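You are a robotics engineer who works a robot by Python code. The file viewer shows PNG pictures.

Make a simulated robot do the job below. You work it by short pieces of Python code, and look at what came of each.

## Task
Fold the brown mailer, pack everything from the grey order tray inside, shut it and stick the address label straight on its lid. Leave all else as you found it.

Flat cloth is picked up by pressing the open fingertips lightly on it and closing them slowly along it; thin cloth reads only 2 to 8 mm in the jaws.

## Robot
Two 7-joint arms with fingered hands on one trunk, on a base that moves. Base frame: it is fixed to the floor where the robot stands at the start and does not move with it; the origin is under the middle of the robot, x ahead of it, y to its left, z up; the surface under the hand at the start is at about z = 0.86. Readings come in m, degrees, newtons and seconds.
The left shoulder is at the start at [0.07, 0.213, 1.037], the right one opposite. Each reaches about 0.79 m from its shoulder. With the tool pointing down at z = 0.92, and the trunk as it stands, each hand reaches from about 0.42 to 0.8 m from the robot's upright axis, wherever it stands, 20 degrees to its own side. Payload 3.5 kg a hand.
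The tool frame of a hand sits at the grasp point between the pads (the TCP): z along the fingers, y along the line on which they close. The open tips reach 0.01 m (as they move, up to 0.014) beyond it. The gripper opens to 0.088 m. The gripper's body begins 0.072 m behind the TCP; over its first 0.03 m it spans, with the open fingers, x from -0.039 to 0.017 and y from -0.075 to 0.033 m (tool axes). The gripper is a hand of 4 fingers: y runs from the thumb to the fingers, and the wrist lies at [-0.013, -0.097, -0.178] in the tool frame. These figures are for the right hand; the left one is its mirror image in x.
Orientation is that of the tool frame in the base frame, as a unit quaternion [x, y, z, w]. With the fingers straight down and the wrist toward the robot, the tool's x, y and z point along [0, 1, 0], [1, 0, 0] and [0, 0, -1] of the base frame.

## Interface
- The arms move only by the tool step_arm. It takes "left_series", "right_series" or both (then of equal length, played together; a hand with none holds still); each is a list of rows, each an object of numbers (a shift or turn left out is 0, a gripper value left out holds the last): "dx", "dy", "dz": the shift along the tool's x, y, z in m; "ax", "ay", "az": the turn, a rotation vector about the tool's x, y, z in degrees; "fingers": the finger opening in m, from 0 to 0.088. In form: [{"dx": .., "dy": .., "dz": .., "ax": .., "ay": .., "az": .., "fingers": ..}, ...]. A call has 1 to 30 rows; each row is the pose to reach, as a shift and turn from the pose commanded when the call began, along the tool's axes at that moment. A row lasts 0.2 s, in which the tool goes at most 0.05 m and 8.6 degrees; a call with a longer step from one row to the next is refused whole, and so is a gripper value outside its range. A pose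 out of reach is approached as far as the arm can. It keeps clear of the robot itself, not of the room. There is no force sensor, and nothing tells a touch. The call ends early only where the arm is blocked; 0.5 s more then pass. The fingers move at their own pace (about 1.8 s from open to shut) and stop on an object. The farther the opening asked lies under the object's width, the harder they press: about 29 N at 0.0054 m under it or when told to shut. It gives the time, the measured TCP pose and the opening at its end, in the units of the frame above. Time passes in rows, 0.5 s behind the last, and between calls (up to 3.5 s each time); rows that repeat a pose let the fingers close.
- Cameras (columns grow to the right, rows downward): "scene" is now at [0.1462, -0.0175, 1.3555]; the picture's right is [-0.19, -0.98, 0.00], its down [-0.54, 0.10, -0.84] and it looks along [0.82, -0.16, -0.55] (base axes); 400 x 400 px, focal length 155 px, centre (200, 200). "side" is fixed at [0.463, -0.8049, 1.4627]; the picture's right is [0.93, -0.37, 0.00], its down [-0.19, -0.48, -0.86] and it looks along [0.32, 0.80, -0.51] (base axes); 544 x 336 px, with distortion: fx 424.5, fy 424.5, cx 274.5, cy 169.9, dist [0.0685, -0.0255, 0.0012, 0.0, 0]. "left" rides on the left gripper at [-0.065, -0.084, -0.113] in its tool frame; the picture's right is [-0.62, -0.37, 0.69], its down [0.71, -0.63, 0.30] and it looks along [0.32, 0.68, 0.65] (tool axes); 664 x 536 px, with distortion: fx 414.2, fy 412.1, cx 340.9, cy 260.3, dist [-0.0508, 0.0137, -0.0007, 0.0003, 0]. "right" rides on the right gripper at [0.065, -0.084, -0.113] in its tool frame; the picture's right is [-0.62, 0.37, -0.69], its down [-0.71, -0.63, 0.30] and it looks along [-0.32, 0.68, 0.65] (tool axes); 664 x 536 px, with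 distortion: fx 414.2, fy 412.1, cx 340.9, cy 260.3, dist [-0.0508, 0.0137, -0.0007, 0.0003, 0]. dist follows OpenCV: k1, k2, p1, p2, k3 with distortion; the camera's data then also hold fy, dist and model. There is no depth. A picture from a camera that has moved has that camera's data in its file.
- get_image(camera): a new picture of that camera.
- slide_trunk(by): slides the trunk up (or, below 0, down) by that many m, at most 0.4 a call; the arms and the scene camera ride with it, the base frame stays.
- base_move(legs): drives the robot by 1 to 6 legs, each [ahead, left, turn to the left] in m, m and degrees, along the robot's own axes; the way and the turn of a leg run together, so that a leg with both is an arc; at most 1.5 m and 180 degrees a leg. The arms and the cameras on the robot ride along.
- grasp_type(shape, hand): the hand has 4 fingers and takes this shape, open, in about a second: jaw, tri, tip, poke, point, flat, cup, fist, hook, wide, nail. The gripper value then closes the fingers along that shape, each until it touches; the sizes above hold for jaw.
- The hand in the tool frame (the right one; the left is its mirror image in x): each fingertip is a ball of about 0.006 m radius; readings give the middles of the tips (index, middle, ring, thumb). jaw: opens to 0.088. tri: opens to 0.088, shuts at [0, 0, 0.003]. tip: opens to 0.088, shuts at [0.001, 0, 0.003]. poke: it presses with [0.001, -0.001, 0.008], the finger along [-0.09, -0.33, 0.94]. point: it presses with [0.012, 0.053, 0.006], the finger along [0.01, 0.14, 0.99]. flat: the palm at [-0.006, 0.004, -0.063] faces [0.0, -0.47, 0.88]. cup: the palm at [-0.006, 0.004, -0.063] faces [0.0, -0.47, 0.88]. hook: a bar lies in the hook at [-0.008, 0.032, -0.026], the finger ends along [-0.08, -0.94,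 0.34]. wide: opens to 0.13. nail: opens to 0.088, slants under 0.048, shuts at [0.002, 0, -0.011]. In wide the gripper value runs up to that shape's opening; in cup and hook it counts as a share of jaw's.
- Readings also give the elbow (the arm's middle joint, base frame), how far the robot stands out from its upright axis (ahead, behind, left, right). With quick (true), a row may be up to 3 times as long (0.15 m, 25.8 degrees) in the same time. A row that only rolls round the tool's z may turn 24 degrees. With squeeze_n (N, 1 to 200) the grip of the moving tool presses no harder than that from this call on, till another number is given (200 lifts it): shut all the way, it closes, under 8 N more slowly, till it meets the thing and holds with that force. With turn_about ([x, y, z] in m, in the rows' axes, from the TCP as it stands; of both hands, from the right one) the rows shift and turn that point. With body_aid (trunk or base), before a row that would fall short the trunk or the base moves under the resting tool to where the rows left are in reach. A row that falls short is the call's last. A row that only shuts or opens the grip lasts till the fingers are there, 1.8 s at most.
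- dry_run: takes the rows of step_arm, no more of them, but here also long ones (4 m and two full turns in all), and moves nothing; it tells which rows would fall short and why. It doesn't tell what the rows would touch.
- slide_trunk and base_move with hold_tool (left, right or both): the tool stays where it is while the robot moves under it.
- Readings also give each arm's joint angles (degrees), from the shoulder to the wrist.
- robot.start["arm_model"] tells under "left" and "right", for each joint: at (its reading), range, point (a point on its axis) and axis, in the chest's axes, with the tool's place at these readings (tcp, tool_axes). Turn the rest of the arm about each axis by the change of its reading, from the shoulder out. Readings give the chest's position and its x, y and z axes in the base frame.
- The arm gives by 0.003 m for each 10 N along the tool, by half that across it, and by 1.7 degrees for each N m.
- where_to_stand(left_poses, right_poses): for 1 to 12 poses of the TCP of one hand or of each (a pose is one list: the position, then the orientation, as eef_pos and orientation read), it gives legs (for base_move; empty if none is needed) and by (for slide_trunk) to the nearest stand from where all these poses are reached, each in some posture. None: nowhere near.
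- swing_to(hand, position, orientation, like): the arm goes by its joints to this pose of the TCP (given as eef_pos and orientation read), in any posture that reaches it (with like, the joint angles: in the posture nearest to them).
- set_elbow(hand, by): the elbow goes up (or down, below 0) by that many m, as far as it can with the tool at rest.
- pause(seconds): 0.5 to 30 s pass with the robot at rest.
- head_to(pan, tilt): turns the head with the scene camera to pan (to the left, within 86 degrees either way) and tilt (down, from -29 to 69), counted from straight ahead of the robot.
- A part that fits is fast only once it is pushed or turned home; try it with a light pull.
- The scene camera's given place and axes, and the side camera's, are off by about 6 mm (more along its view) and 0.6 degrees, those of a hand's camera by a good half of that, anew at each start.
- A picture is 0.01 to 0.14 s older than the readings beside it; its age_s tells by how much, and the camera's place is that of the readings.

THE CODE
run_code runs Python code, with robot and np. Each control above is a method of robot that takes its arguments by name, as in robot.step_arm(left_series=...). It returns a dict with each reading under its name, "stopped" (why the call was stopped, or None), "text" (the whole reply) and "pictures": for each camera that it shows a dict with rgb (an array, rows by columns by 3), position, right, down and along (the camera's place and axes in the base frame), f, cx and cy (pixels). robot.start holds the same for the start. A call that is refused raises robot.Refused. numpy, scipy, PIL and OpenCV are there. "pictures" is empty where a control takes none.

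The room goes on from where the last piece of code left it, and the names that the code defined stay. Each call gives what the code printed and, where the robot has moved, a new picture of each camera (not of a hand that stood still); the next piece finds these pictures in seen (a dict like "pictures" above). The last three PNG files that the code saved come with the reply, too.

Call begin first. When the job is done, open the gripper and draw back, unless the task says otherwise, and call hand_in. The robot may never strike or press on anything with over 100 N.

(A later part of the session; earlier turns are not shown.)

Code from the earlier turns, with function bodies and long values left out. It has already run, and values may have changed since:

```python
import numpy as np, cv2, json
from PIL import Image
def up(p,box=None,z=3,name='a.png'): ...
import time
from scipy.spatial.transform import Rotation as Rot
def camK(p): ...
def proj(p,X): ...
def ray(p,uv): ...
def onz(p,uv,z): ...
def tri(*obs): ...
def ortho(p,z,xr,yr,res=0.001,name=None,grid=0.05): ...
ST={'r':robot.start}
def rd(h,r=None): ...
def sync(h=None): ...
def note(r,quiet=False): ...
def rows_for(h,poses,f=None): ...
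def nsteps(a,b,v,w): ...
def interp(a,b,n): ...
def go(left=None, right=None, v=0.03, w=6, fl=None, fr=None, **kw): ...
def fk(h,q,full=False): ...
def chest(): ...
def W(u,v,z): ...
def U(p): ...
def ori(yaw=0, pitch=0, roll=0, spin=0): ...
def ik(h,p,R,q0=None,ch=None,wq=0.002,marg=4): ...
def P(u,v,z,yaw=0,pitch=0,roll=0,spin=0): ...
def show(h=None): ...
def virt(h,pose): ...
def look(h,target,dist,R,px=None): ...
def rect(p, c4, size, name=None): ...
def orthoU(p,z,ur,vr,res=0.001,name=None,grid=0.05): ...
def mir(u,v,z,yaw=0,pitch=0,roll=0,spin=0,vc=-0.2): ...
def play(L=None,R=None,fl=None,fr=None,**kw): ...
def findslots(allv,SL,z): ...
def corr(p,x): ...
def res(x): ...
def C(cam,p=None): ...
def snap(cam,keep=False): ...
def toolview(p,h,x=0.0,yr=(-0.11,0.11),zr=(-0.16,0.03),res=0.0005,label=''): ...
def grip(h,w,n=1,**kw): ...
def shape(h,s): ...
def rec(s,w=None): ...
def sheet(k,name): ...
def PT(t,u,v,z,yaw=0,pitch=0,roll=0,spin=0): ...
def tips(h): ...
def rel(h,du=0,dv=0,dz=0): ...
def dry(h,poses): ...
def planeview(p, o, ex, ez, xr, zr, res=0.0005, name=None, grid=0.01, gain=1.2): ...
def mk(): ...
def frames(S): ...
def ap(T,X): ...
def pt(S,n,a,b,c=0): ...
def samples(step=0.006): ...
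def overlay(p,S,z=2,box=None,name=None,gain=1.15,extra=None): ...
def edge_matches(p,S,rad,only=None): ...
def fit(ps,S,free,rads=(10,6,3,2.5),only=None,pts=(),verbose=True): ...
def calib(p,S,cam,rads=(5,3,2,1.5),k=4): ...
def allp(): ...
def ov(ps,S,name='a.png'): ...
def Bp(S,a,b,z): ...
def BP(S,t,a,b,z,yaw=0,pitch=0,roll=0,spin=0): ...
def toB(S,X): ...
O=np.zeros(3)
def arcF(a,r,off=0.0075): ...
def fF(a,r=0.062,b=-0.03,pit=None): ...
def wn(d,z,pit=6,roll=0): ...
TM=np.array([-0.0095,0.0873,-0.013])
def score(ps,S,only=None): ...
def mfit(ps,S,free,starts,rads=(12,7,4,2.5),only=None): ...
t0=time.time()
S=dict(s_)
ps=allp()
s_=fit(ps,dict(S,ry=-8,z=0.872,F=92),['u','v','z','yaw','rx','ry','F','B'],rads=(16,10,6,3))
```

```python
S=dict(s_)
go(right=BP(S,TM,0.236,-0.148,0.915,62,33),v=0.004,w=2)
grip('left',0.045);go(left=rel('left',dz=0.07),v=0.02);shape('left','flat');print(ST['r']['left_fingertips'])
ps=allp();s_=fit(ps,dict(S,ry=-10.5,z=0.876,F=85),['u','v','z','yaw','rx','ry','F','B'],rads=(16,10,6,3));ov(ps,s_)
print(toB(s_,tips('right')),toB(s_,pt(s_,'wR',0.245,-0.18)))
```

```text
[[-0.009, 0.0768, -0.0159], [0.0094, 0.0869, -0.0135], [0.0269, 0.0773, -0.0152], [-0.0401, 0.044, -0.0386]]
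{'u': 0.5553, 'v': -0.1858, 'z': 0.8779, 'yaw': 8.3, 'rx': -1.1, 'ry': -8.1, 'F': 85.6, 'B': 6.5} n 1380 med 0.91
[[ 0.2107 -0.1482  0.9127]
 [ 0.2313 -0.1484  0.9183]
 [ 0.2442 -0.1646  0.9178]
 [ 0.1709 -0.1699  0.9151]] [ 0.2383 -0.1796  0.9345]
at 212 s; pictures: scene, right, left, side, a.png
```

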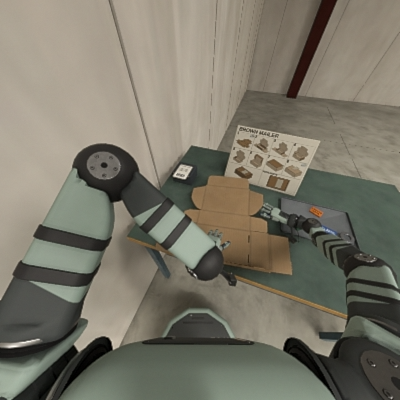

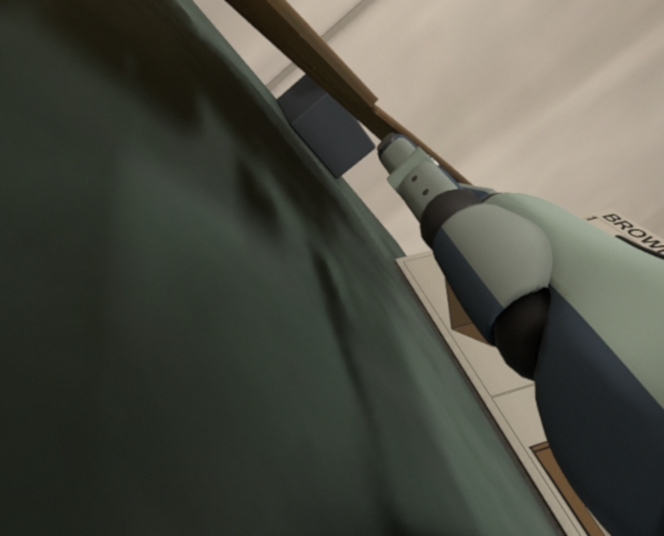

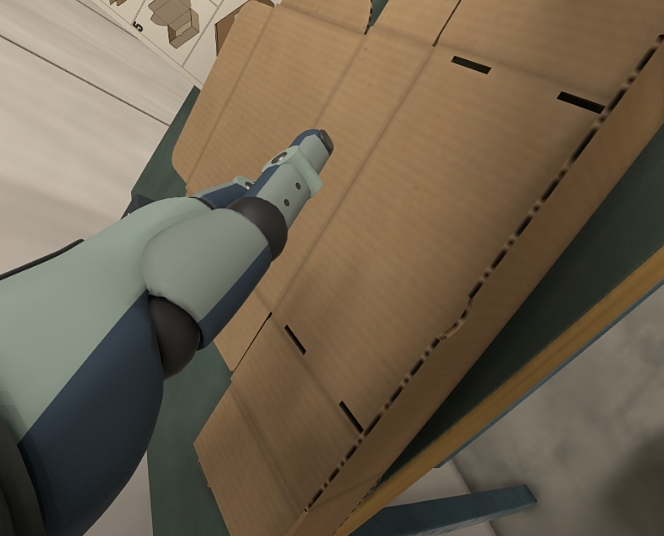

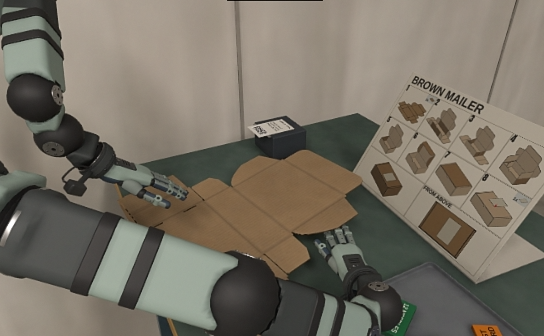

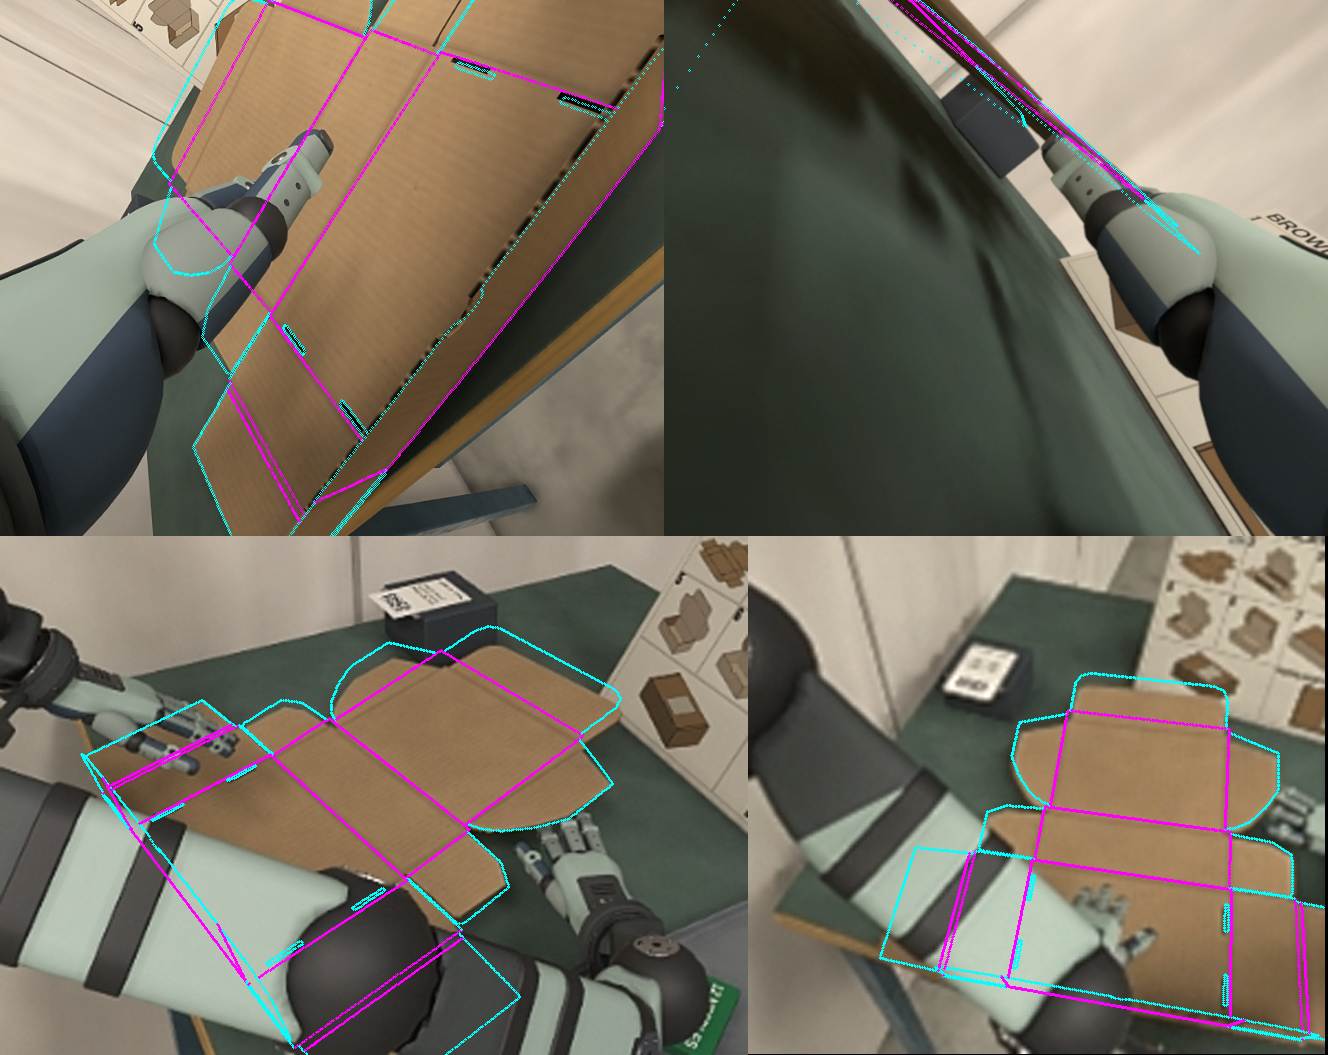

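```python
S=dict(s_,z=0.861,rx=0,ry=0,u=0.556)
TML=np.array([0.0094,0.0869,-0.0135])
q=BP(S,TML,0.04,0.02,0.869,-30,-12);print(ik('left',*q))
go(left=BP(S,TML,0.04,0.02,0.93,-30,-12),v=0.02);sync('left')
go(left=BP(S,TML,0.04,0.02,0.862,-30,-12),v=0.005);show();print(toB(S,tips('left')))
ps=allp();s_=fit(ps,dict(S,B=19,lid=5,wR=8),['u','v','yaw','F','B','lid','wR'],rads=(16,10,6,3));ov(ps,s_)
print(toB(s_,tips('right')),toB(s_,pt(s_,'wR',0.245,-0.18)))
```

```text
(array([103.2895,   1.5971,  50.236 , 106.468 ,  36.1626,  19.17  , -31.0113]), np.float64(2.7129052746263067e-05), np.float64(0.012889611415735936), array([0.3969, 0.0724, 1.2831]))
left uvz [ 0.5081 -0.1362  0.8665] err mm [ 0.5  0.3 -0.4] ang [-0.3 -0.9  0.2] w 0.0001 flat q [ 99   4  55 107  40  23 -34] elb [0.39 0.09 1.26]
right uvz [ 0.7729 -0.3593  0.855 ] err mm [-2.7 -0.3 -1.6] ang [-0.2  0.2  0.1] w 0.0001 flat q [ 61  50  69  44 -32 -48 -90] elb [ 0.49 -0.55  1.12]
[[ 0.0251  0.0073  0.8687]
 [ 0.0449  0.0172  0.8678]
 [ 0.047   0.0386  0.8706]
 [-0.0097 -0.0012  0.8954]]
{'u': 0.5562, 'v': -0.1831, 'yaw': 8.0, 'F': 68.9, 'B': 20.2, 'lid': -1.2, 'wR': 16.8} n 1490 med 0.79
[[ 0.208  -0.1516  0.91  ]
 [ 0.2309 -0.1511  0.9179]
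 [ 0.2428 -0.1671  0.9162]
 [ 0.1694 -0.1727  0.9137]] [ 0.2293 -0.1772  0.9345]
at 217 s; pictures: scene, left, side, a.png
```

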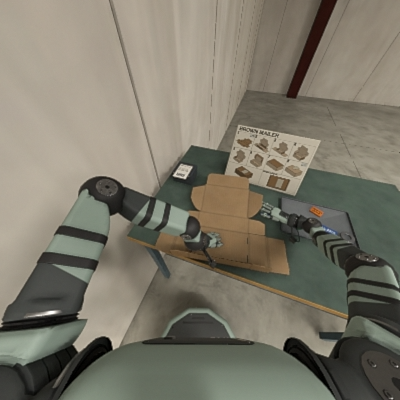

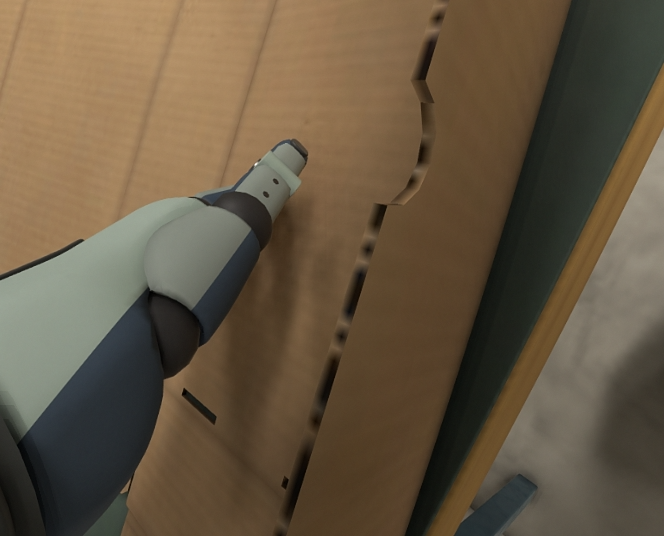

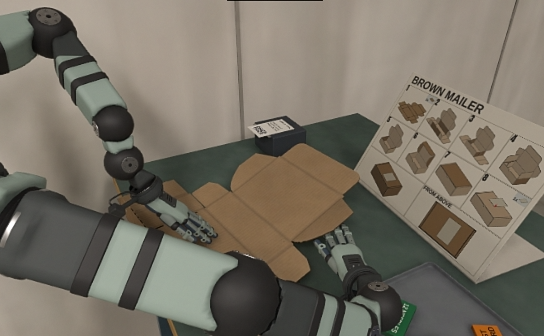

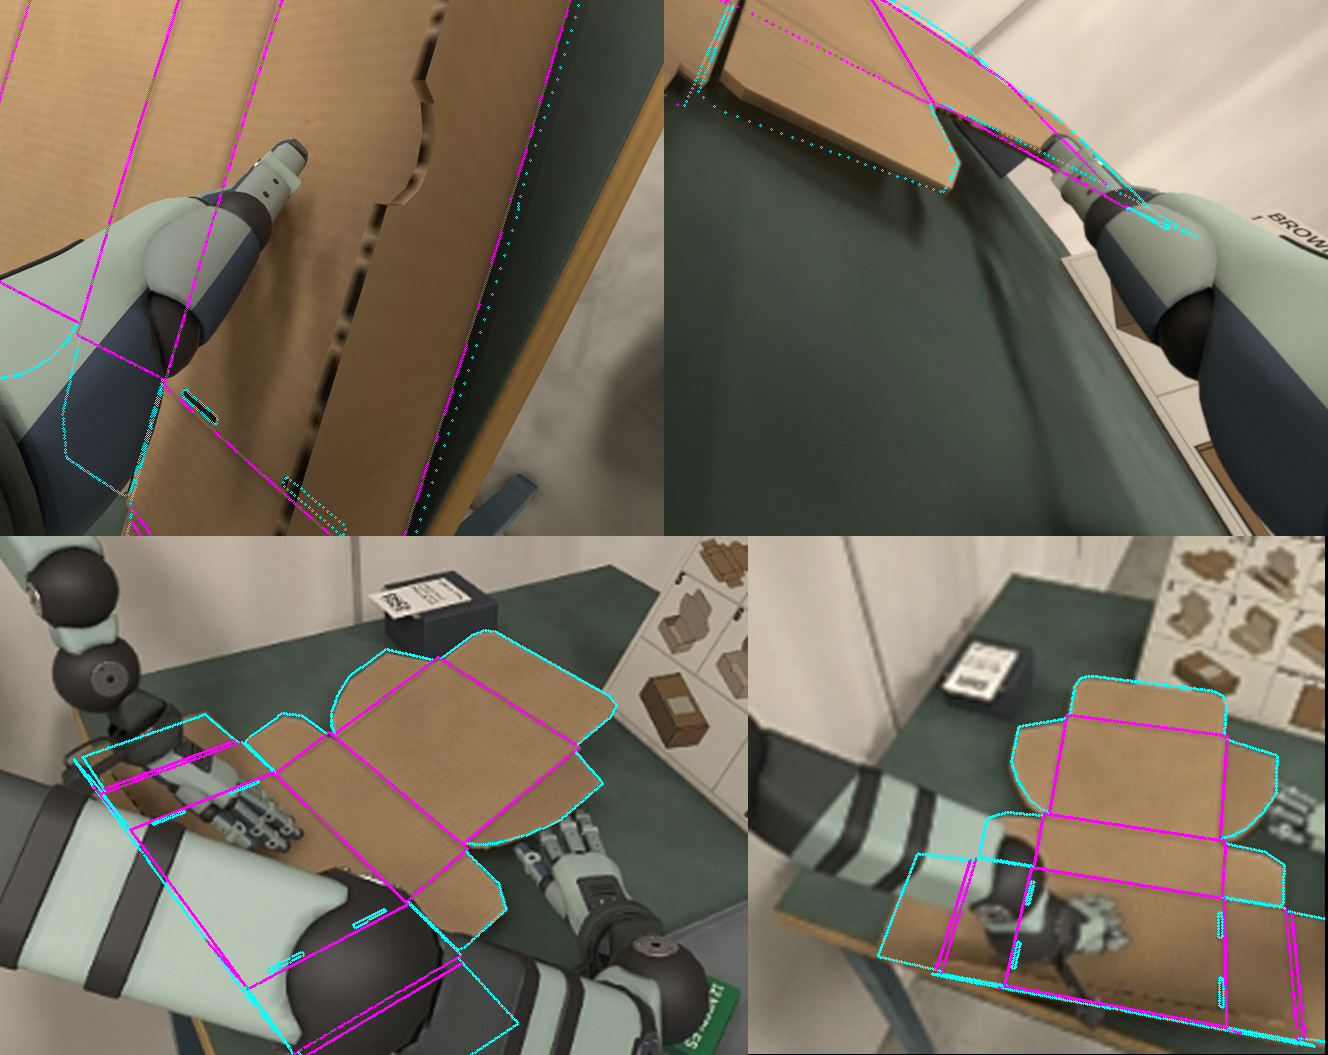

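```python
S=dict(s_,F=85)
def hingeRot(S,deg): 
    return Rot.from_rotvec(W(np.sin(np.radians(S['yaw'])),-np.cos(np.radians(S['yaw'])),0)*np.radians(deg))
def wingpush(th,r=0.158,b=-0.146,yaw=72,pit=22,phi=None):
    phi=min(max(th-25,0),55) if phi is None else phi
    R=hingeRot(S,phi)*ori(yaw+S['yaw'],pit)
    X=W(*Bp(S,0.079+r*np.cos(np.radians(th)),b,0.861+r*np.sin(np.radians(th))))
    return (X-R.apply(TM),R)
q0=None
for th in (30,45,60,75,90,105,125,145):
    o=ik('right',*wingpush(th),q0);q0=o[0];print(th,np.round(o[0]),round(o[1],3),toB(S,U(virt('right',wingpush(th))['position'])))
go(left=BP(S,TML,0.04,0.02,0.858,-30,-17),v=0.003,w=2)
go(right=[wingpush(26,yaw=64,pit=28),wingpush(35,yaw=68,pit=23),wingpush(45),wingpush(55),wingpush(65)],v=0.008,w=3);show();print(toB(S,tips('left')))
ps=allp();s_=fit(ps,dict(S,B=57,lid=10,wR=15),['u','v','yaw','B','lid','wR'],rads=(16,10,6,3));ov(ps,s_)
```

```text
30 [ 79.  51.  50.  50. -26. -52. -95.] 0.0 [ 0.0828 -0.3087  0.9557]
45 [  88.   60.   43.   69.  -30.  -39. -110.] 0.0 [ 0.0582 -0.3087  0.9534]
60 [  91.   68.   39.   81.  -35.  -31. -126.] 0.0 [ 0.0349 -0.3087  0.9449]
75 [  89.   73.   38.   89.  -45.  -28. -141.] 0.0 [ 0.0147 -0.3087  0.9306]
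90 [  90.   79.   35.   98.  -46.  -28. -151.] 0.0 [-0.0185 -0.3087  0.9272]
105 [  91.   85.   33.  106.  -43.  -29. -159.] 0.0 [-0.0594 -0.3087  0.9218]
125 [  85.   87.   29.  110.  -48.  -30. -165.] 0.0 [-0.1092 -0.3087  0.8986]
145 [  68.   79.   28.  105.  -66.  -28. -166.] 0.0 [-0.148  -0.3087  0.8598]
left uvz [ 0.5112 -0.1366  0.8731] err mm [ 2.4 -2.8  2.6] ang [-0.8 -1.9  0.4] w 0.0001 flat q [100   3  56 104  43  16 -34] elb [0.4  0.08 1.27]
right uvz [ 0.7335 -0.3755  0.9507] err mm [-1.  -0.   1.7] ang [-0.   0.1 -0.3] w 0.0809 flat q [  90   71   41   86  -36  -29 -133] elb [ 0.44 -0.63  1.21]
[[ 0.0273  0.0051  0.8698]
 [ 0.0449  0.0152  0.8658]
 [ 0.0493  0.0351  0.8715]
 [-0.0058 -0.0056  0.8983]]
{'u': 0.556, 'v': -0.1817, 'yaw': 8.2, 'B': 56.1, 'lid': 10.4, 'wR': 24.0} n 1264 med 0.7
at 222 s; pictures: scene, right, left, side, a.png
```

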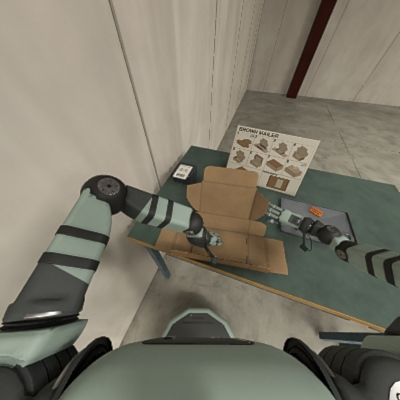

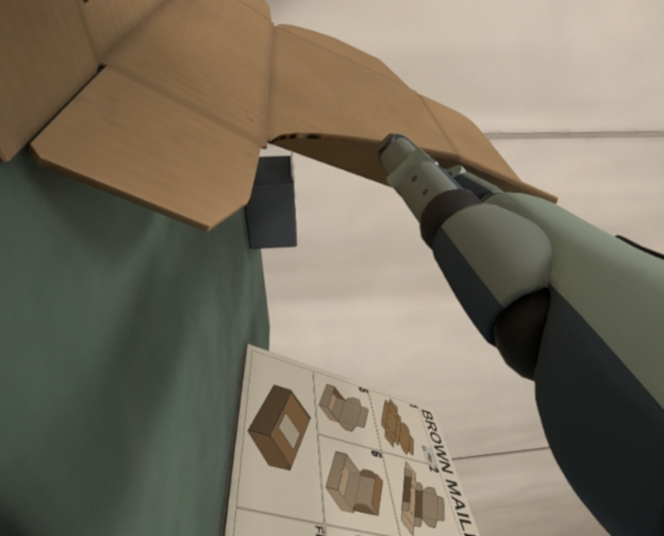

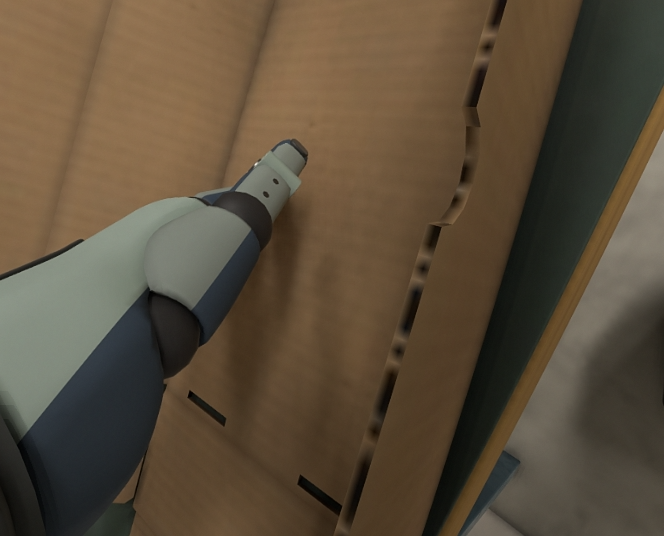

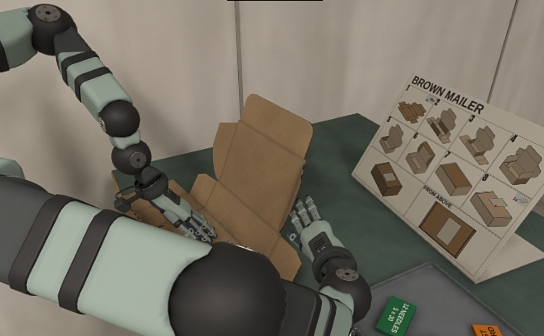

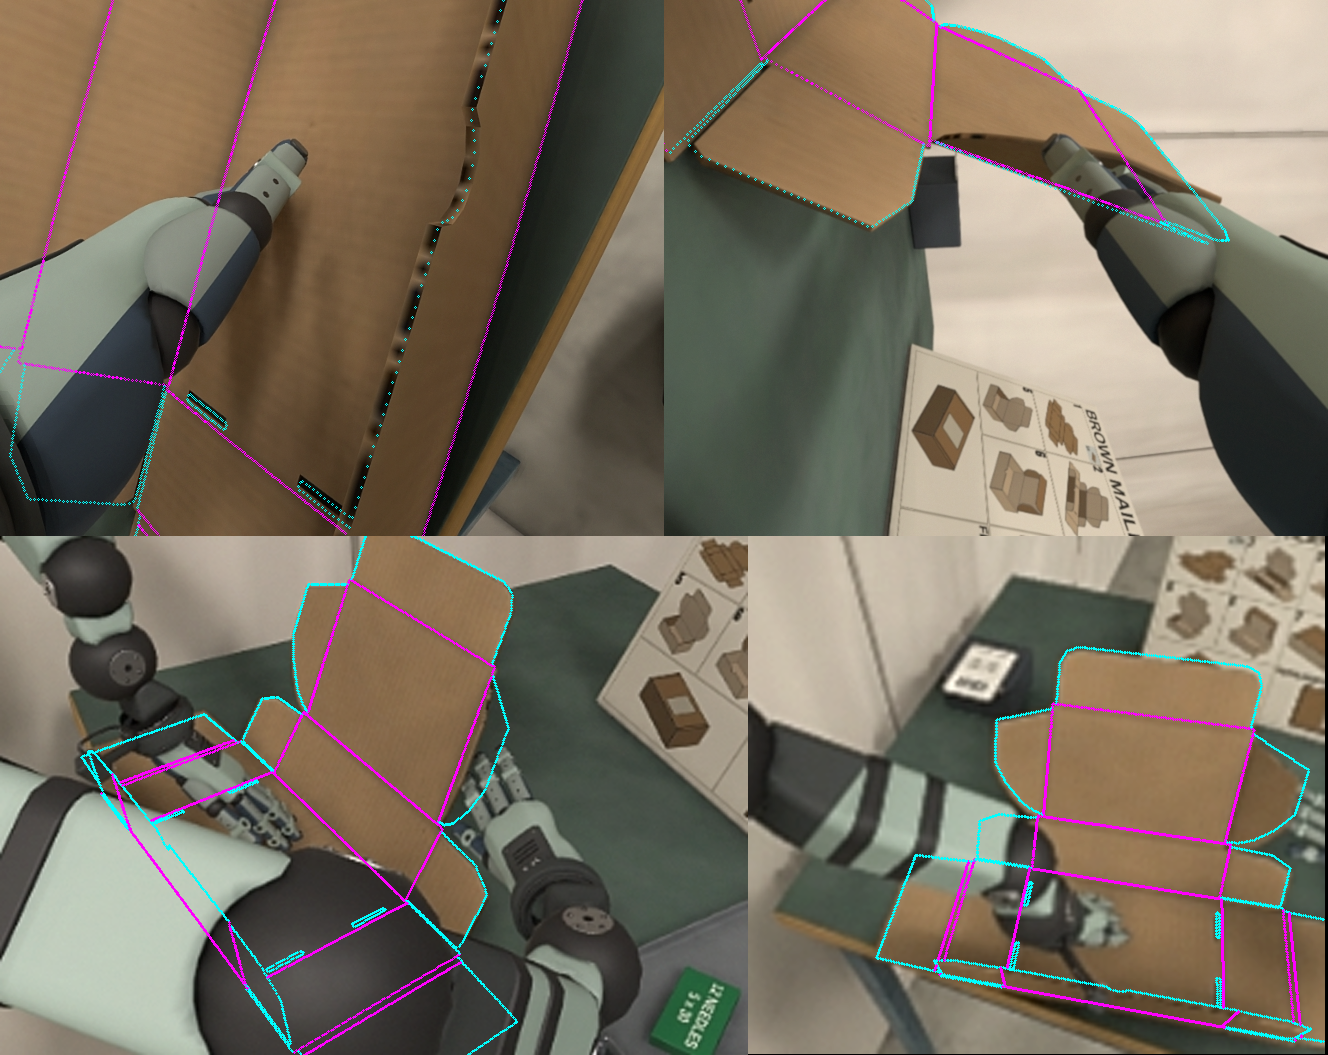

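```python
s_=fit(ps,dict(s_,wR=42),['B','lid','wR'],rads=(12,6,3));ov(ps,s_)
def inP(S,n,X): return ap(np.linalg.inv(frames(S)[n]),X)
print(inP(s_,'lid',tips('right')));print(inP(s_,'wR',tips('right')))
S=dict(s_)
for th,phi in((65,55),(80,65),(95,65),(110,65)):
    q=wingpush(th,b=-0.12,phi=phi,pit=18,yaw=75);o=ik('right',*q);print(th,np.round(o[0]),round(o[1],3),toB(S,U(virt('right',q)['position'])))
```

```text
{'B': 56.5, 'lid': 9.9, 'wR': 42.4} n 1304 med 0.7
[[ 0.2231 -0.15    0.0243]
 [ 0.2407 -0.1472  0.0138]
 [ 0.2552 -0.1605  0.0075]
 [ 0.1938 -0.1788  0.0437]]
[[ 0.2231 -0.157  -0.0063]
 [ 0.2407 -0.1478 -0.0121]
 [ 0.2552 -0.1533 -0.0258]
 [ 0.1938 -0.1913 -0.0114]]
65 [  87.   68.   41.   88.  -42.  -22. -147.] 0.0 [ 0.0425 -0.2871  0.9278]
80 [  85.   72.   40.   96.  -50.  -21. -159.] 0.0 [ 0.018  -0.2871  0.9234]
95 [  87.   79.   37.  105.  -47.  -21. -167.] 0.0 [-0.0232 -0.2871  0.9252]
110 [ 102.   72.    6.  109.  -64.  -17. -168.] 0.0 [-0.0635 -0.2871  0.9163]
at 222 s; pictures: a.png
```

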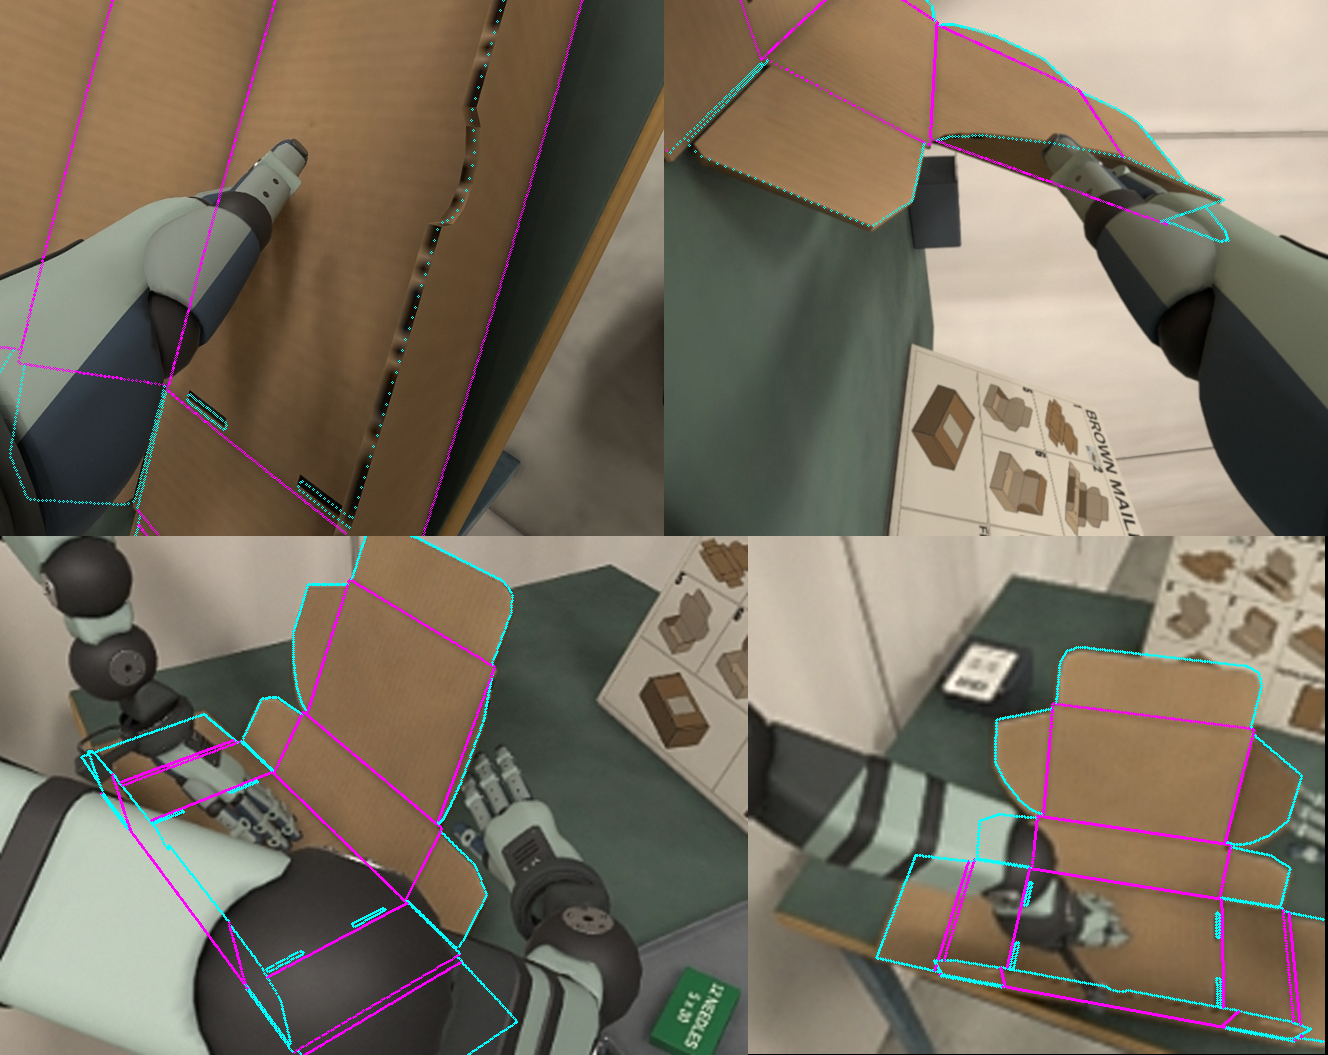

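```python
def wp(th,b=-0.129,r=0.147): return wingpush(th,r=r,b=b,phi=min(th-15,60),pit=20,yaw=75)
go(right=[wingpush(58,r=0.153,b=-0.14,phi=42),wp(58),wp(70),wp(82),wp(94),wp(103)],v=0.008,w=3);show();print(toB(S,tips('left')))
ps=allp();s_=fit(ps,dict(S,B=95,lid=12,wR=42),['u','v','yaw','B','lid','wR'],rads=(16,10,6,3));ov(ps,s_)
print(inP(s_,'lid',tips('right')));print(inP(s_,'wR',tips('right')))
```

```text
left uvz [ 0.5104 -0.135   0.8737] err mm [ 1.6 -1.2  3.2] ang [-0.8 -1.9  0.4] w 0.0001 flat q [100   3  56 104  43  16 -33] elb [0.4  0.08 1.27]
right uvz [ 0.6504 -0.3728  0.9582] err mm [-1.3 -1.3  0.3] ang [-0.1  0.3 -0.3] w 0.0 flat q [  90   82   33  106  -44  -24 -165] elb [ 0.39 -0.66  1.21]
[[ 0.0268  0.0054  0.8704]
 [ 0.0444  0.0155  0.8664]
 [ 0.0488  0.0353  0.8721]
 [-0.0063 -0.0053  0.8989]]
{'u': 0.5544, 'v': -0.1817, 'yaw': 8.1, 'B': 107.0, 'lid': -1.9, 'wR': 34.5} n 1276 med 0.67
[[ 0.2147 -0.1338  0.0105]
 [ 0.2285 -0.1295 -0.0061]
 [ 0.2395 -0.1414 -0.0166]
 [ 0.1948 -0.1627  0.0393]]
[[ 0.2147 -0.1363 -0.0026]
 [ 0.2285 -0.1233 -0.0138]
 [ 0.2395 -0.1272 -0.0292]
 [ 0.1948 -0.1764  0.0048]]
at 227 s; pictures: scene, right, side, a.png
```

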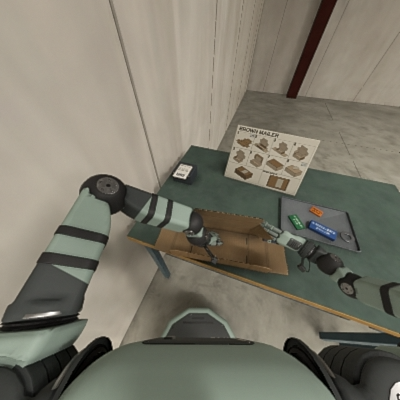

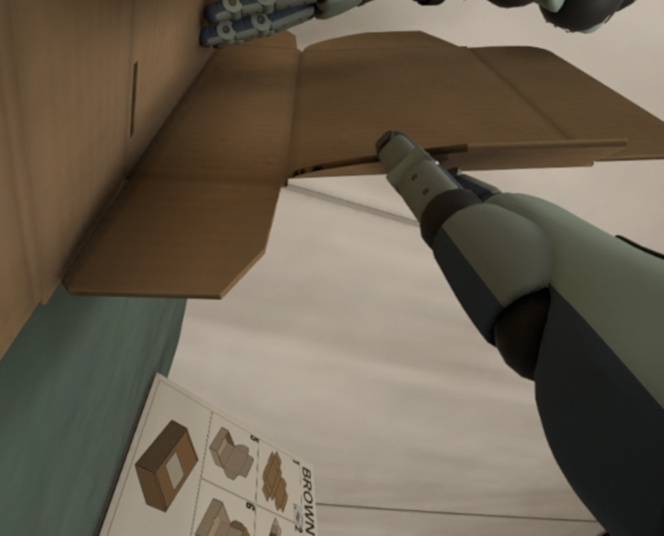

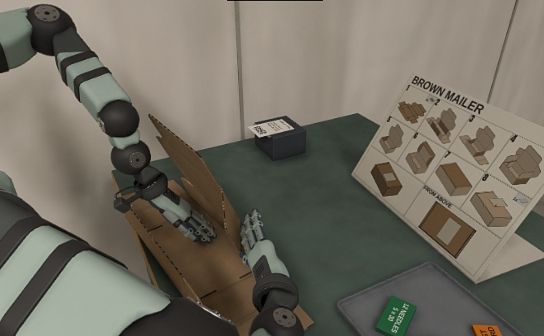

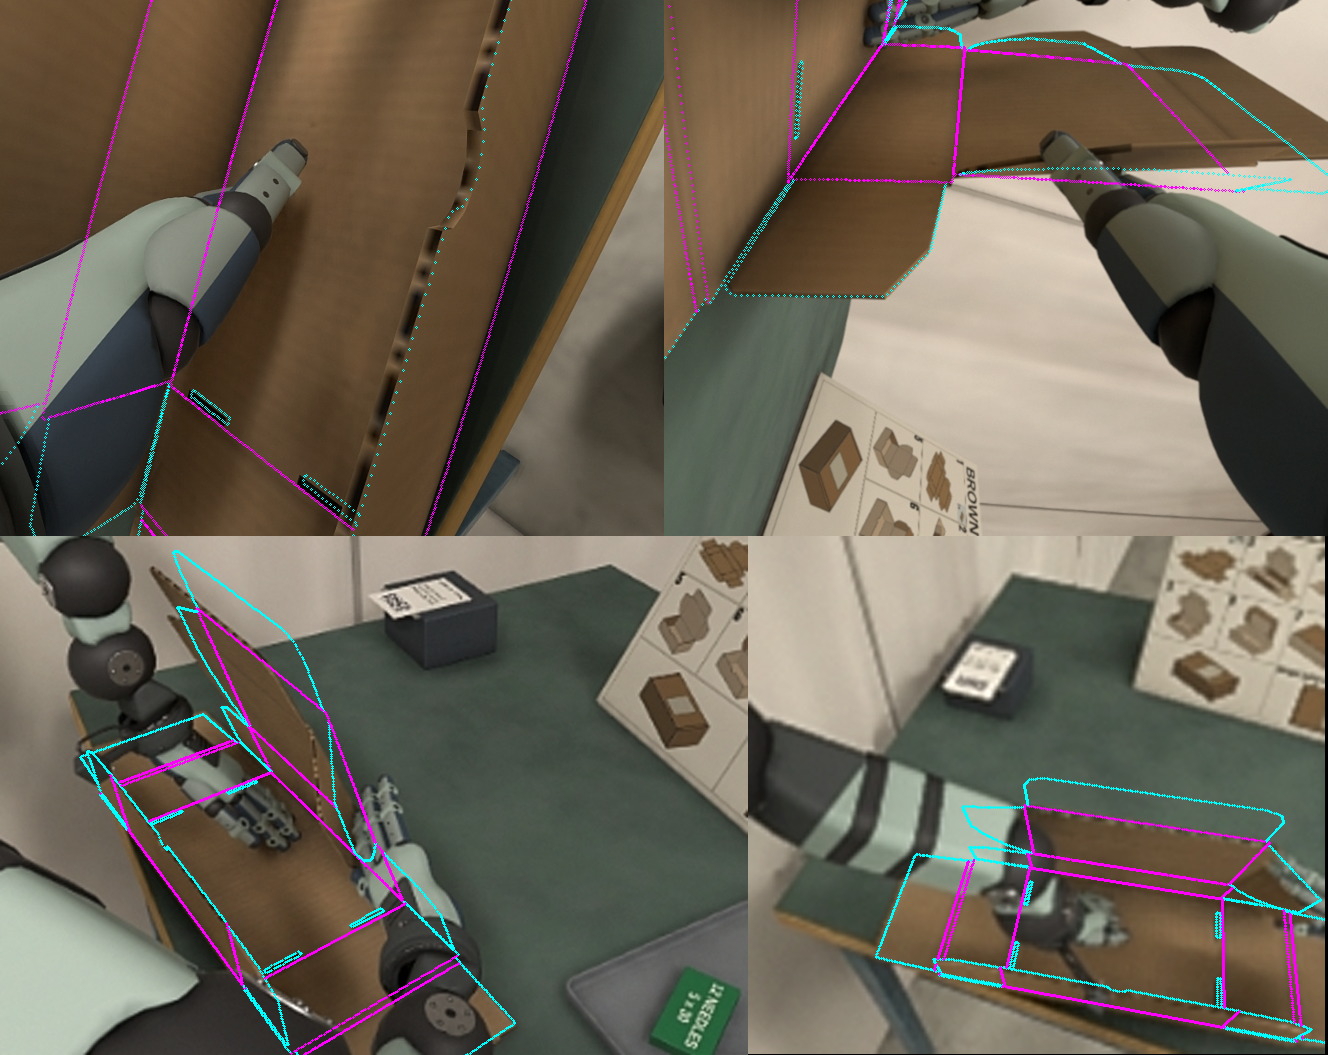

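```python
S=dict(s_,u=0.5555,v=-0.182,yaw=8.1)
go(right=[wp(90),wp(75),wp(60)],v=0.012,w=4)
go(left=BP(S,TML,0.0,0.04,0.90,-40,-17),v=0.008);go(left=[BP(S,TML,-0.01,0.08,0.97,-50,-10),BP(S,O,-0.04,0.2,0.99,-80,0)])
shape('left','jaw');
ps=allp();s_=fit(ps,dict(S,B=70,lid=0,wR=15),['u','v','yaw','B','lid','wR'],rads=(16,10,6,3));ov(ps,s_);show()
print(ik('left',*BP(s_,O,-0.042,0.215,0.87,-85,0)))
```

```text
{'u': 0.5529, 'v': -0.1819, 'yaw': 7.8, 'B': 62.7, 'lid': 0.0, 'wR': 25.5} n 1740 med 0.65
left uvz [0.4859 0.011  0.9888] err mm [-1.9  0.6 -1.2] ang [-0.3 -0.1 -0. ] w 0.084 jaw q [ 117   44   49  113   26  -23 -105] elb [0.25 0.24 1.32]
right uvz [ 0.7429 -0.3596  0.9377] err mm [-1.  -0.9 -0.2] ang [-0.1 -0.1  0.2] w 0.0 flat q [  88   66   39   83  -40  -27 -136] elb [ 0.46 -0.61  1.21]
(array([ 100.3932,   38.0295,   43.347 ,  100.1837,   17.5316,  -22.2391, -119.6075]), np.float64(8.935841361176725e-06), np.float64(0.0023736432486939573), array([0.2951, 0.2308, 1.2537]))
at 236 s; pictures: scene, right, left, side, a.png
```

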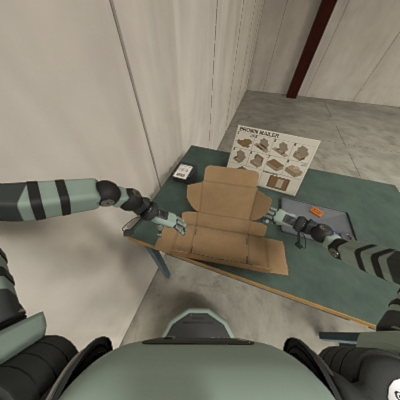

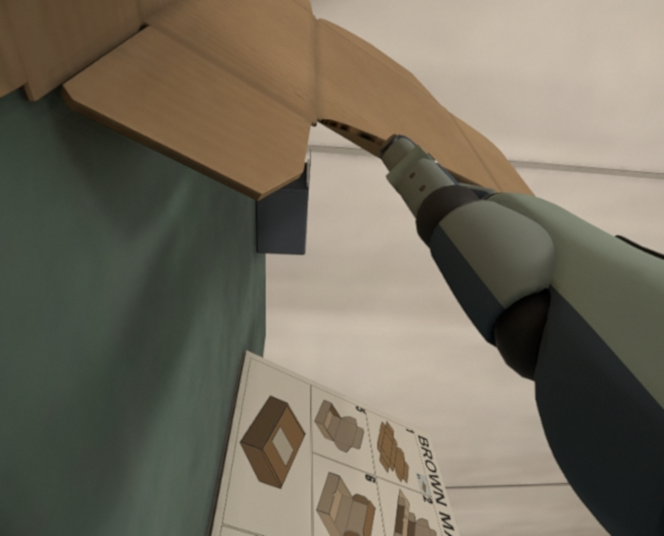

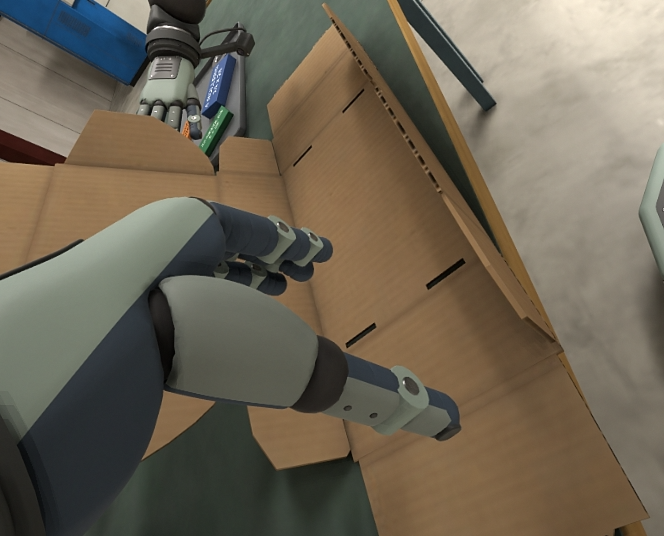

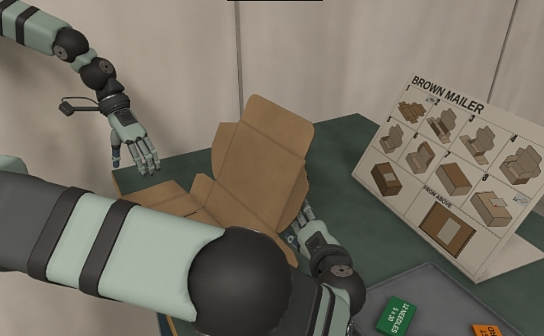

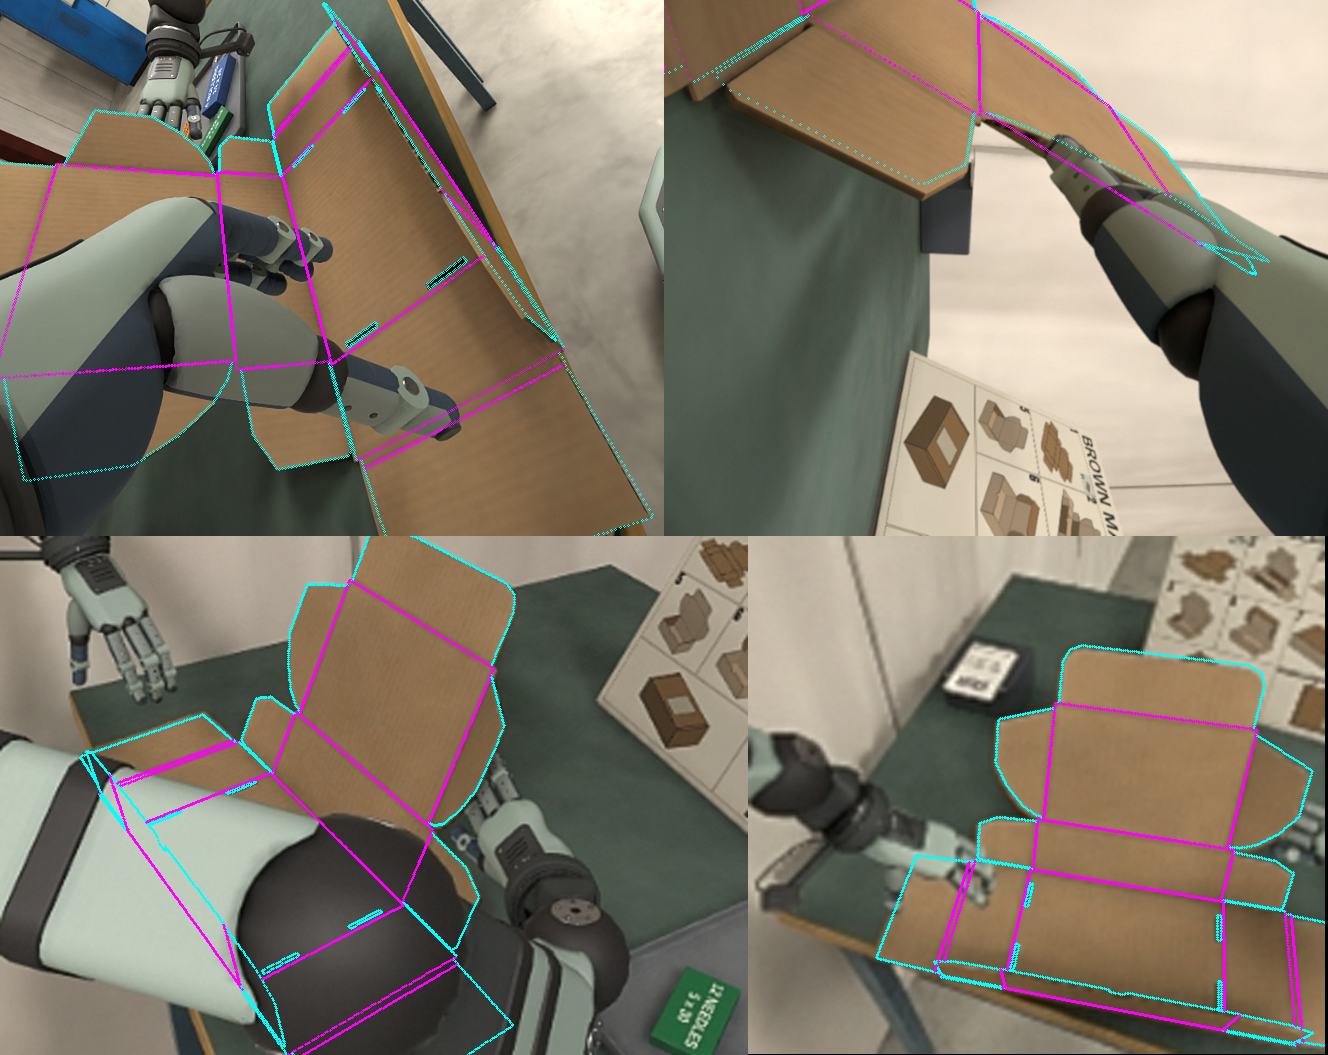

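```python
S=dict(s_,u=0.554)
r=note(robot.set_elbow(hand='left',by=0.07));show('left')
go(left=BP(S,O,-0.036,0.215,0.89,-85,0));sync('left');print(ST['r']['left_fingertips'])
go(left=BP(S,O,-0.036,0.215,0.8635,-85,0),v=0.005);show('left');print(toB(S,tips('left')))
def wp(th,b=-0.125,r=0.147): return wingpush(th,r=r,b=b,phi=min(th-15,58-max(0,th-100)*0.3),pit=20,yaw=75)
go(right=[wp(72),wp(85),wp(100),wp(110),wp(118)],v=0.008,w=3);show()
ps=allp();s_=fit(ps,dict(S,B=118,lid=9,wR=45),['u','v','yaw','B','lid','wR'],rads=(16,10,6,3));ov(ps,s_)
```

```text
left uvz [0.486  0.0089 0.9885] err mm [-1.7 -1.4 -1.5] ang [-0.3 -0.3 -0. ] w 0.0831 jaw q [131  27  20 113  -5 -25 -94] elb [0.28 0.19 1.39]
[[-0.0049, 0.0486, 0.0017], [0.0084, 0.0496, 0.0029], [0.023, 0.051, -0.0001], [-0.0006, -0.0502, 0.0012]]
left uvz [0.488  0.0252 0.8712] err mm [-1.2 -1.   7.7] ang [-1.  -0.7 -0.2] w 0.0822 jaw q [ 109   24   17   99  -13  -24 -106] elb [0.33 0.19 1.3 ]
[[-0.0381  0.1653  0.8704]
 [-0.024   0.1652  0.8705]
 [-0.0101  0.1653  0.8725]
 [-0.0422  0.265   0.869 ]]
left uvz [0.4885 0.0265 0.8708] err mm [-0.6  0.2  7.3] ang [-1.2 -0.8 -0.4] w 0.0778 jaw q [ 109   24   17   98  -13  -24 -106] elb [0.33 0.18 1.3 ]
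right uvz [ 0.6052 -0.3743  0.9429] err mm [-1.  -0.2  0.9] ang [ 0. -0.  0.] w 0.0 flat q [  92   88   31  114  -35  -24 -168] elb [ 0.36 -0.68  1.21]
{'u': 0.552, 'v': -0.1854, 'yaw': 7.4, 'B': 119.8, 'lid': 6.7, 'wR': 37.3} n 1634 med 0.6
at 245 s; pictures: scene, right, left, side, a.png
```

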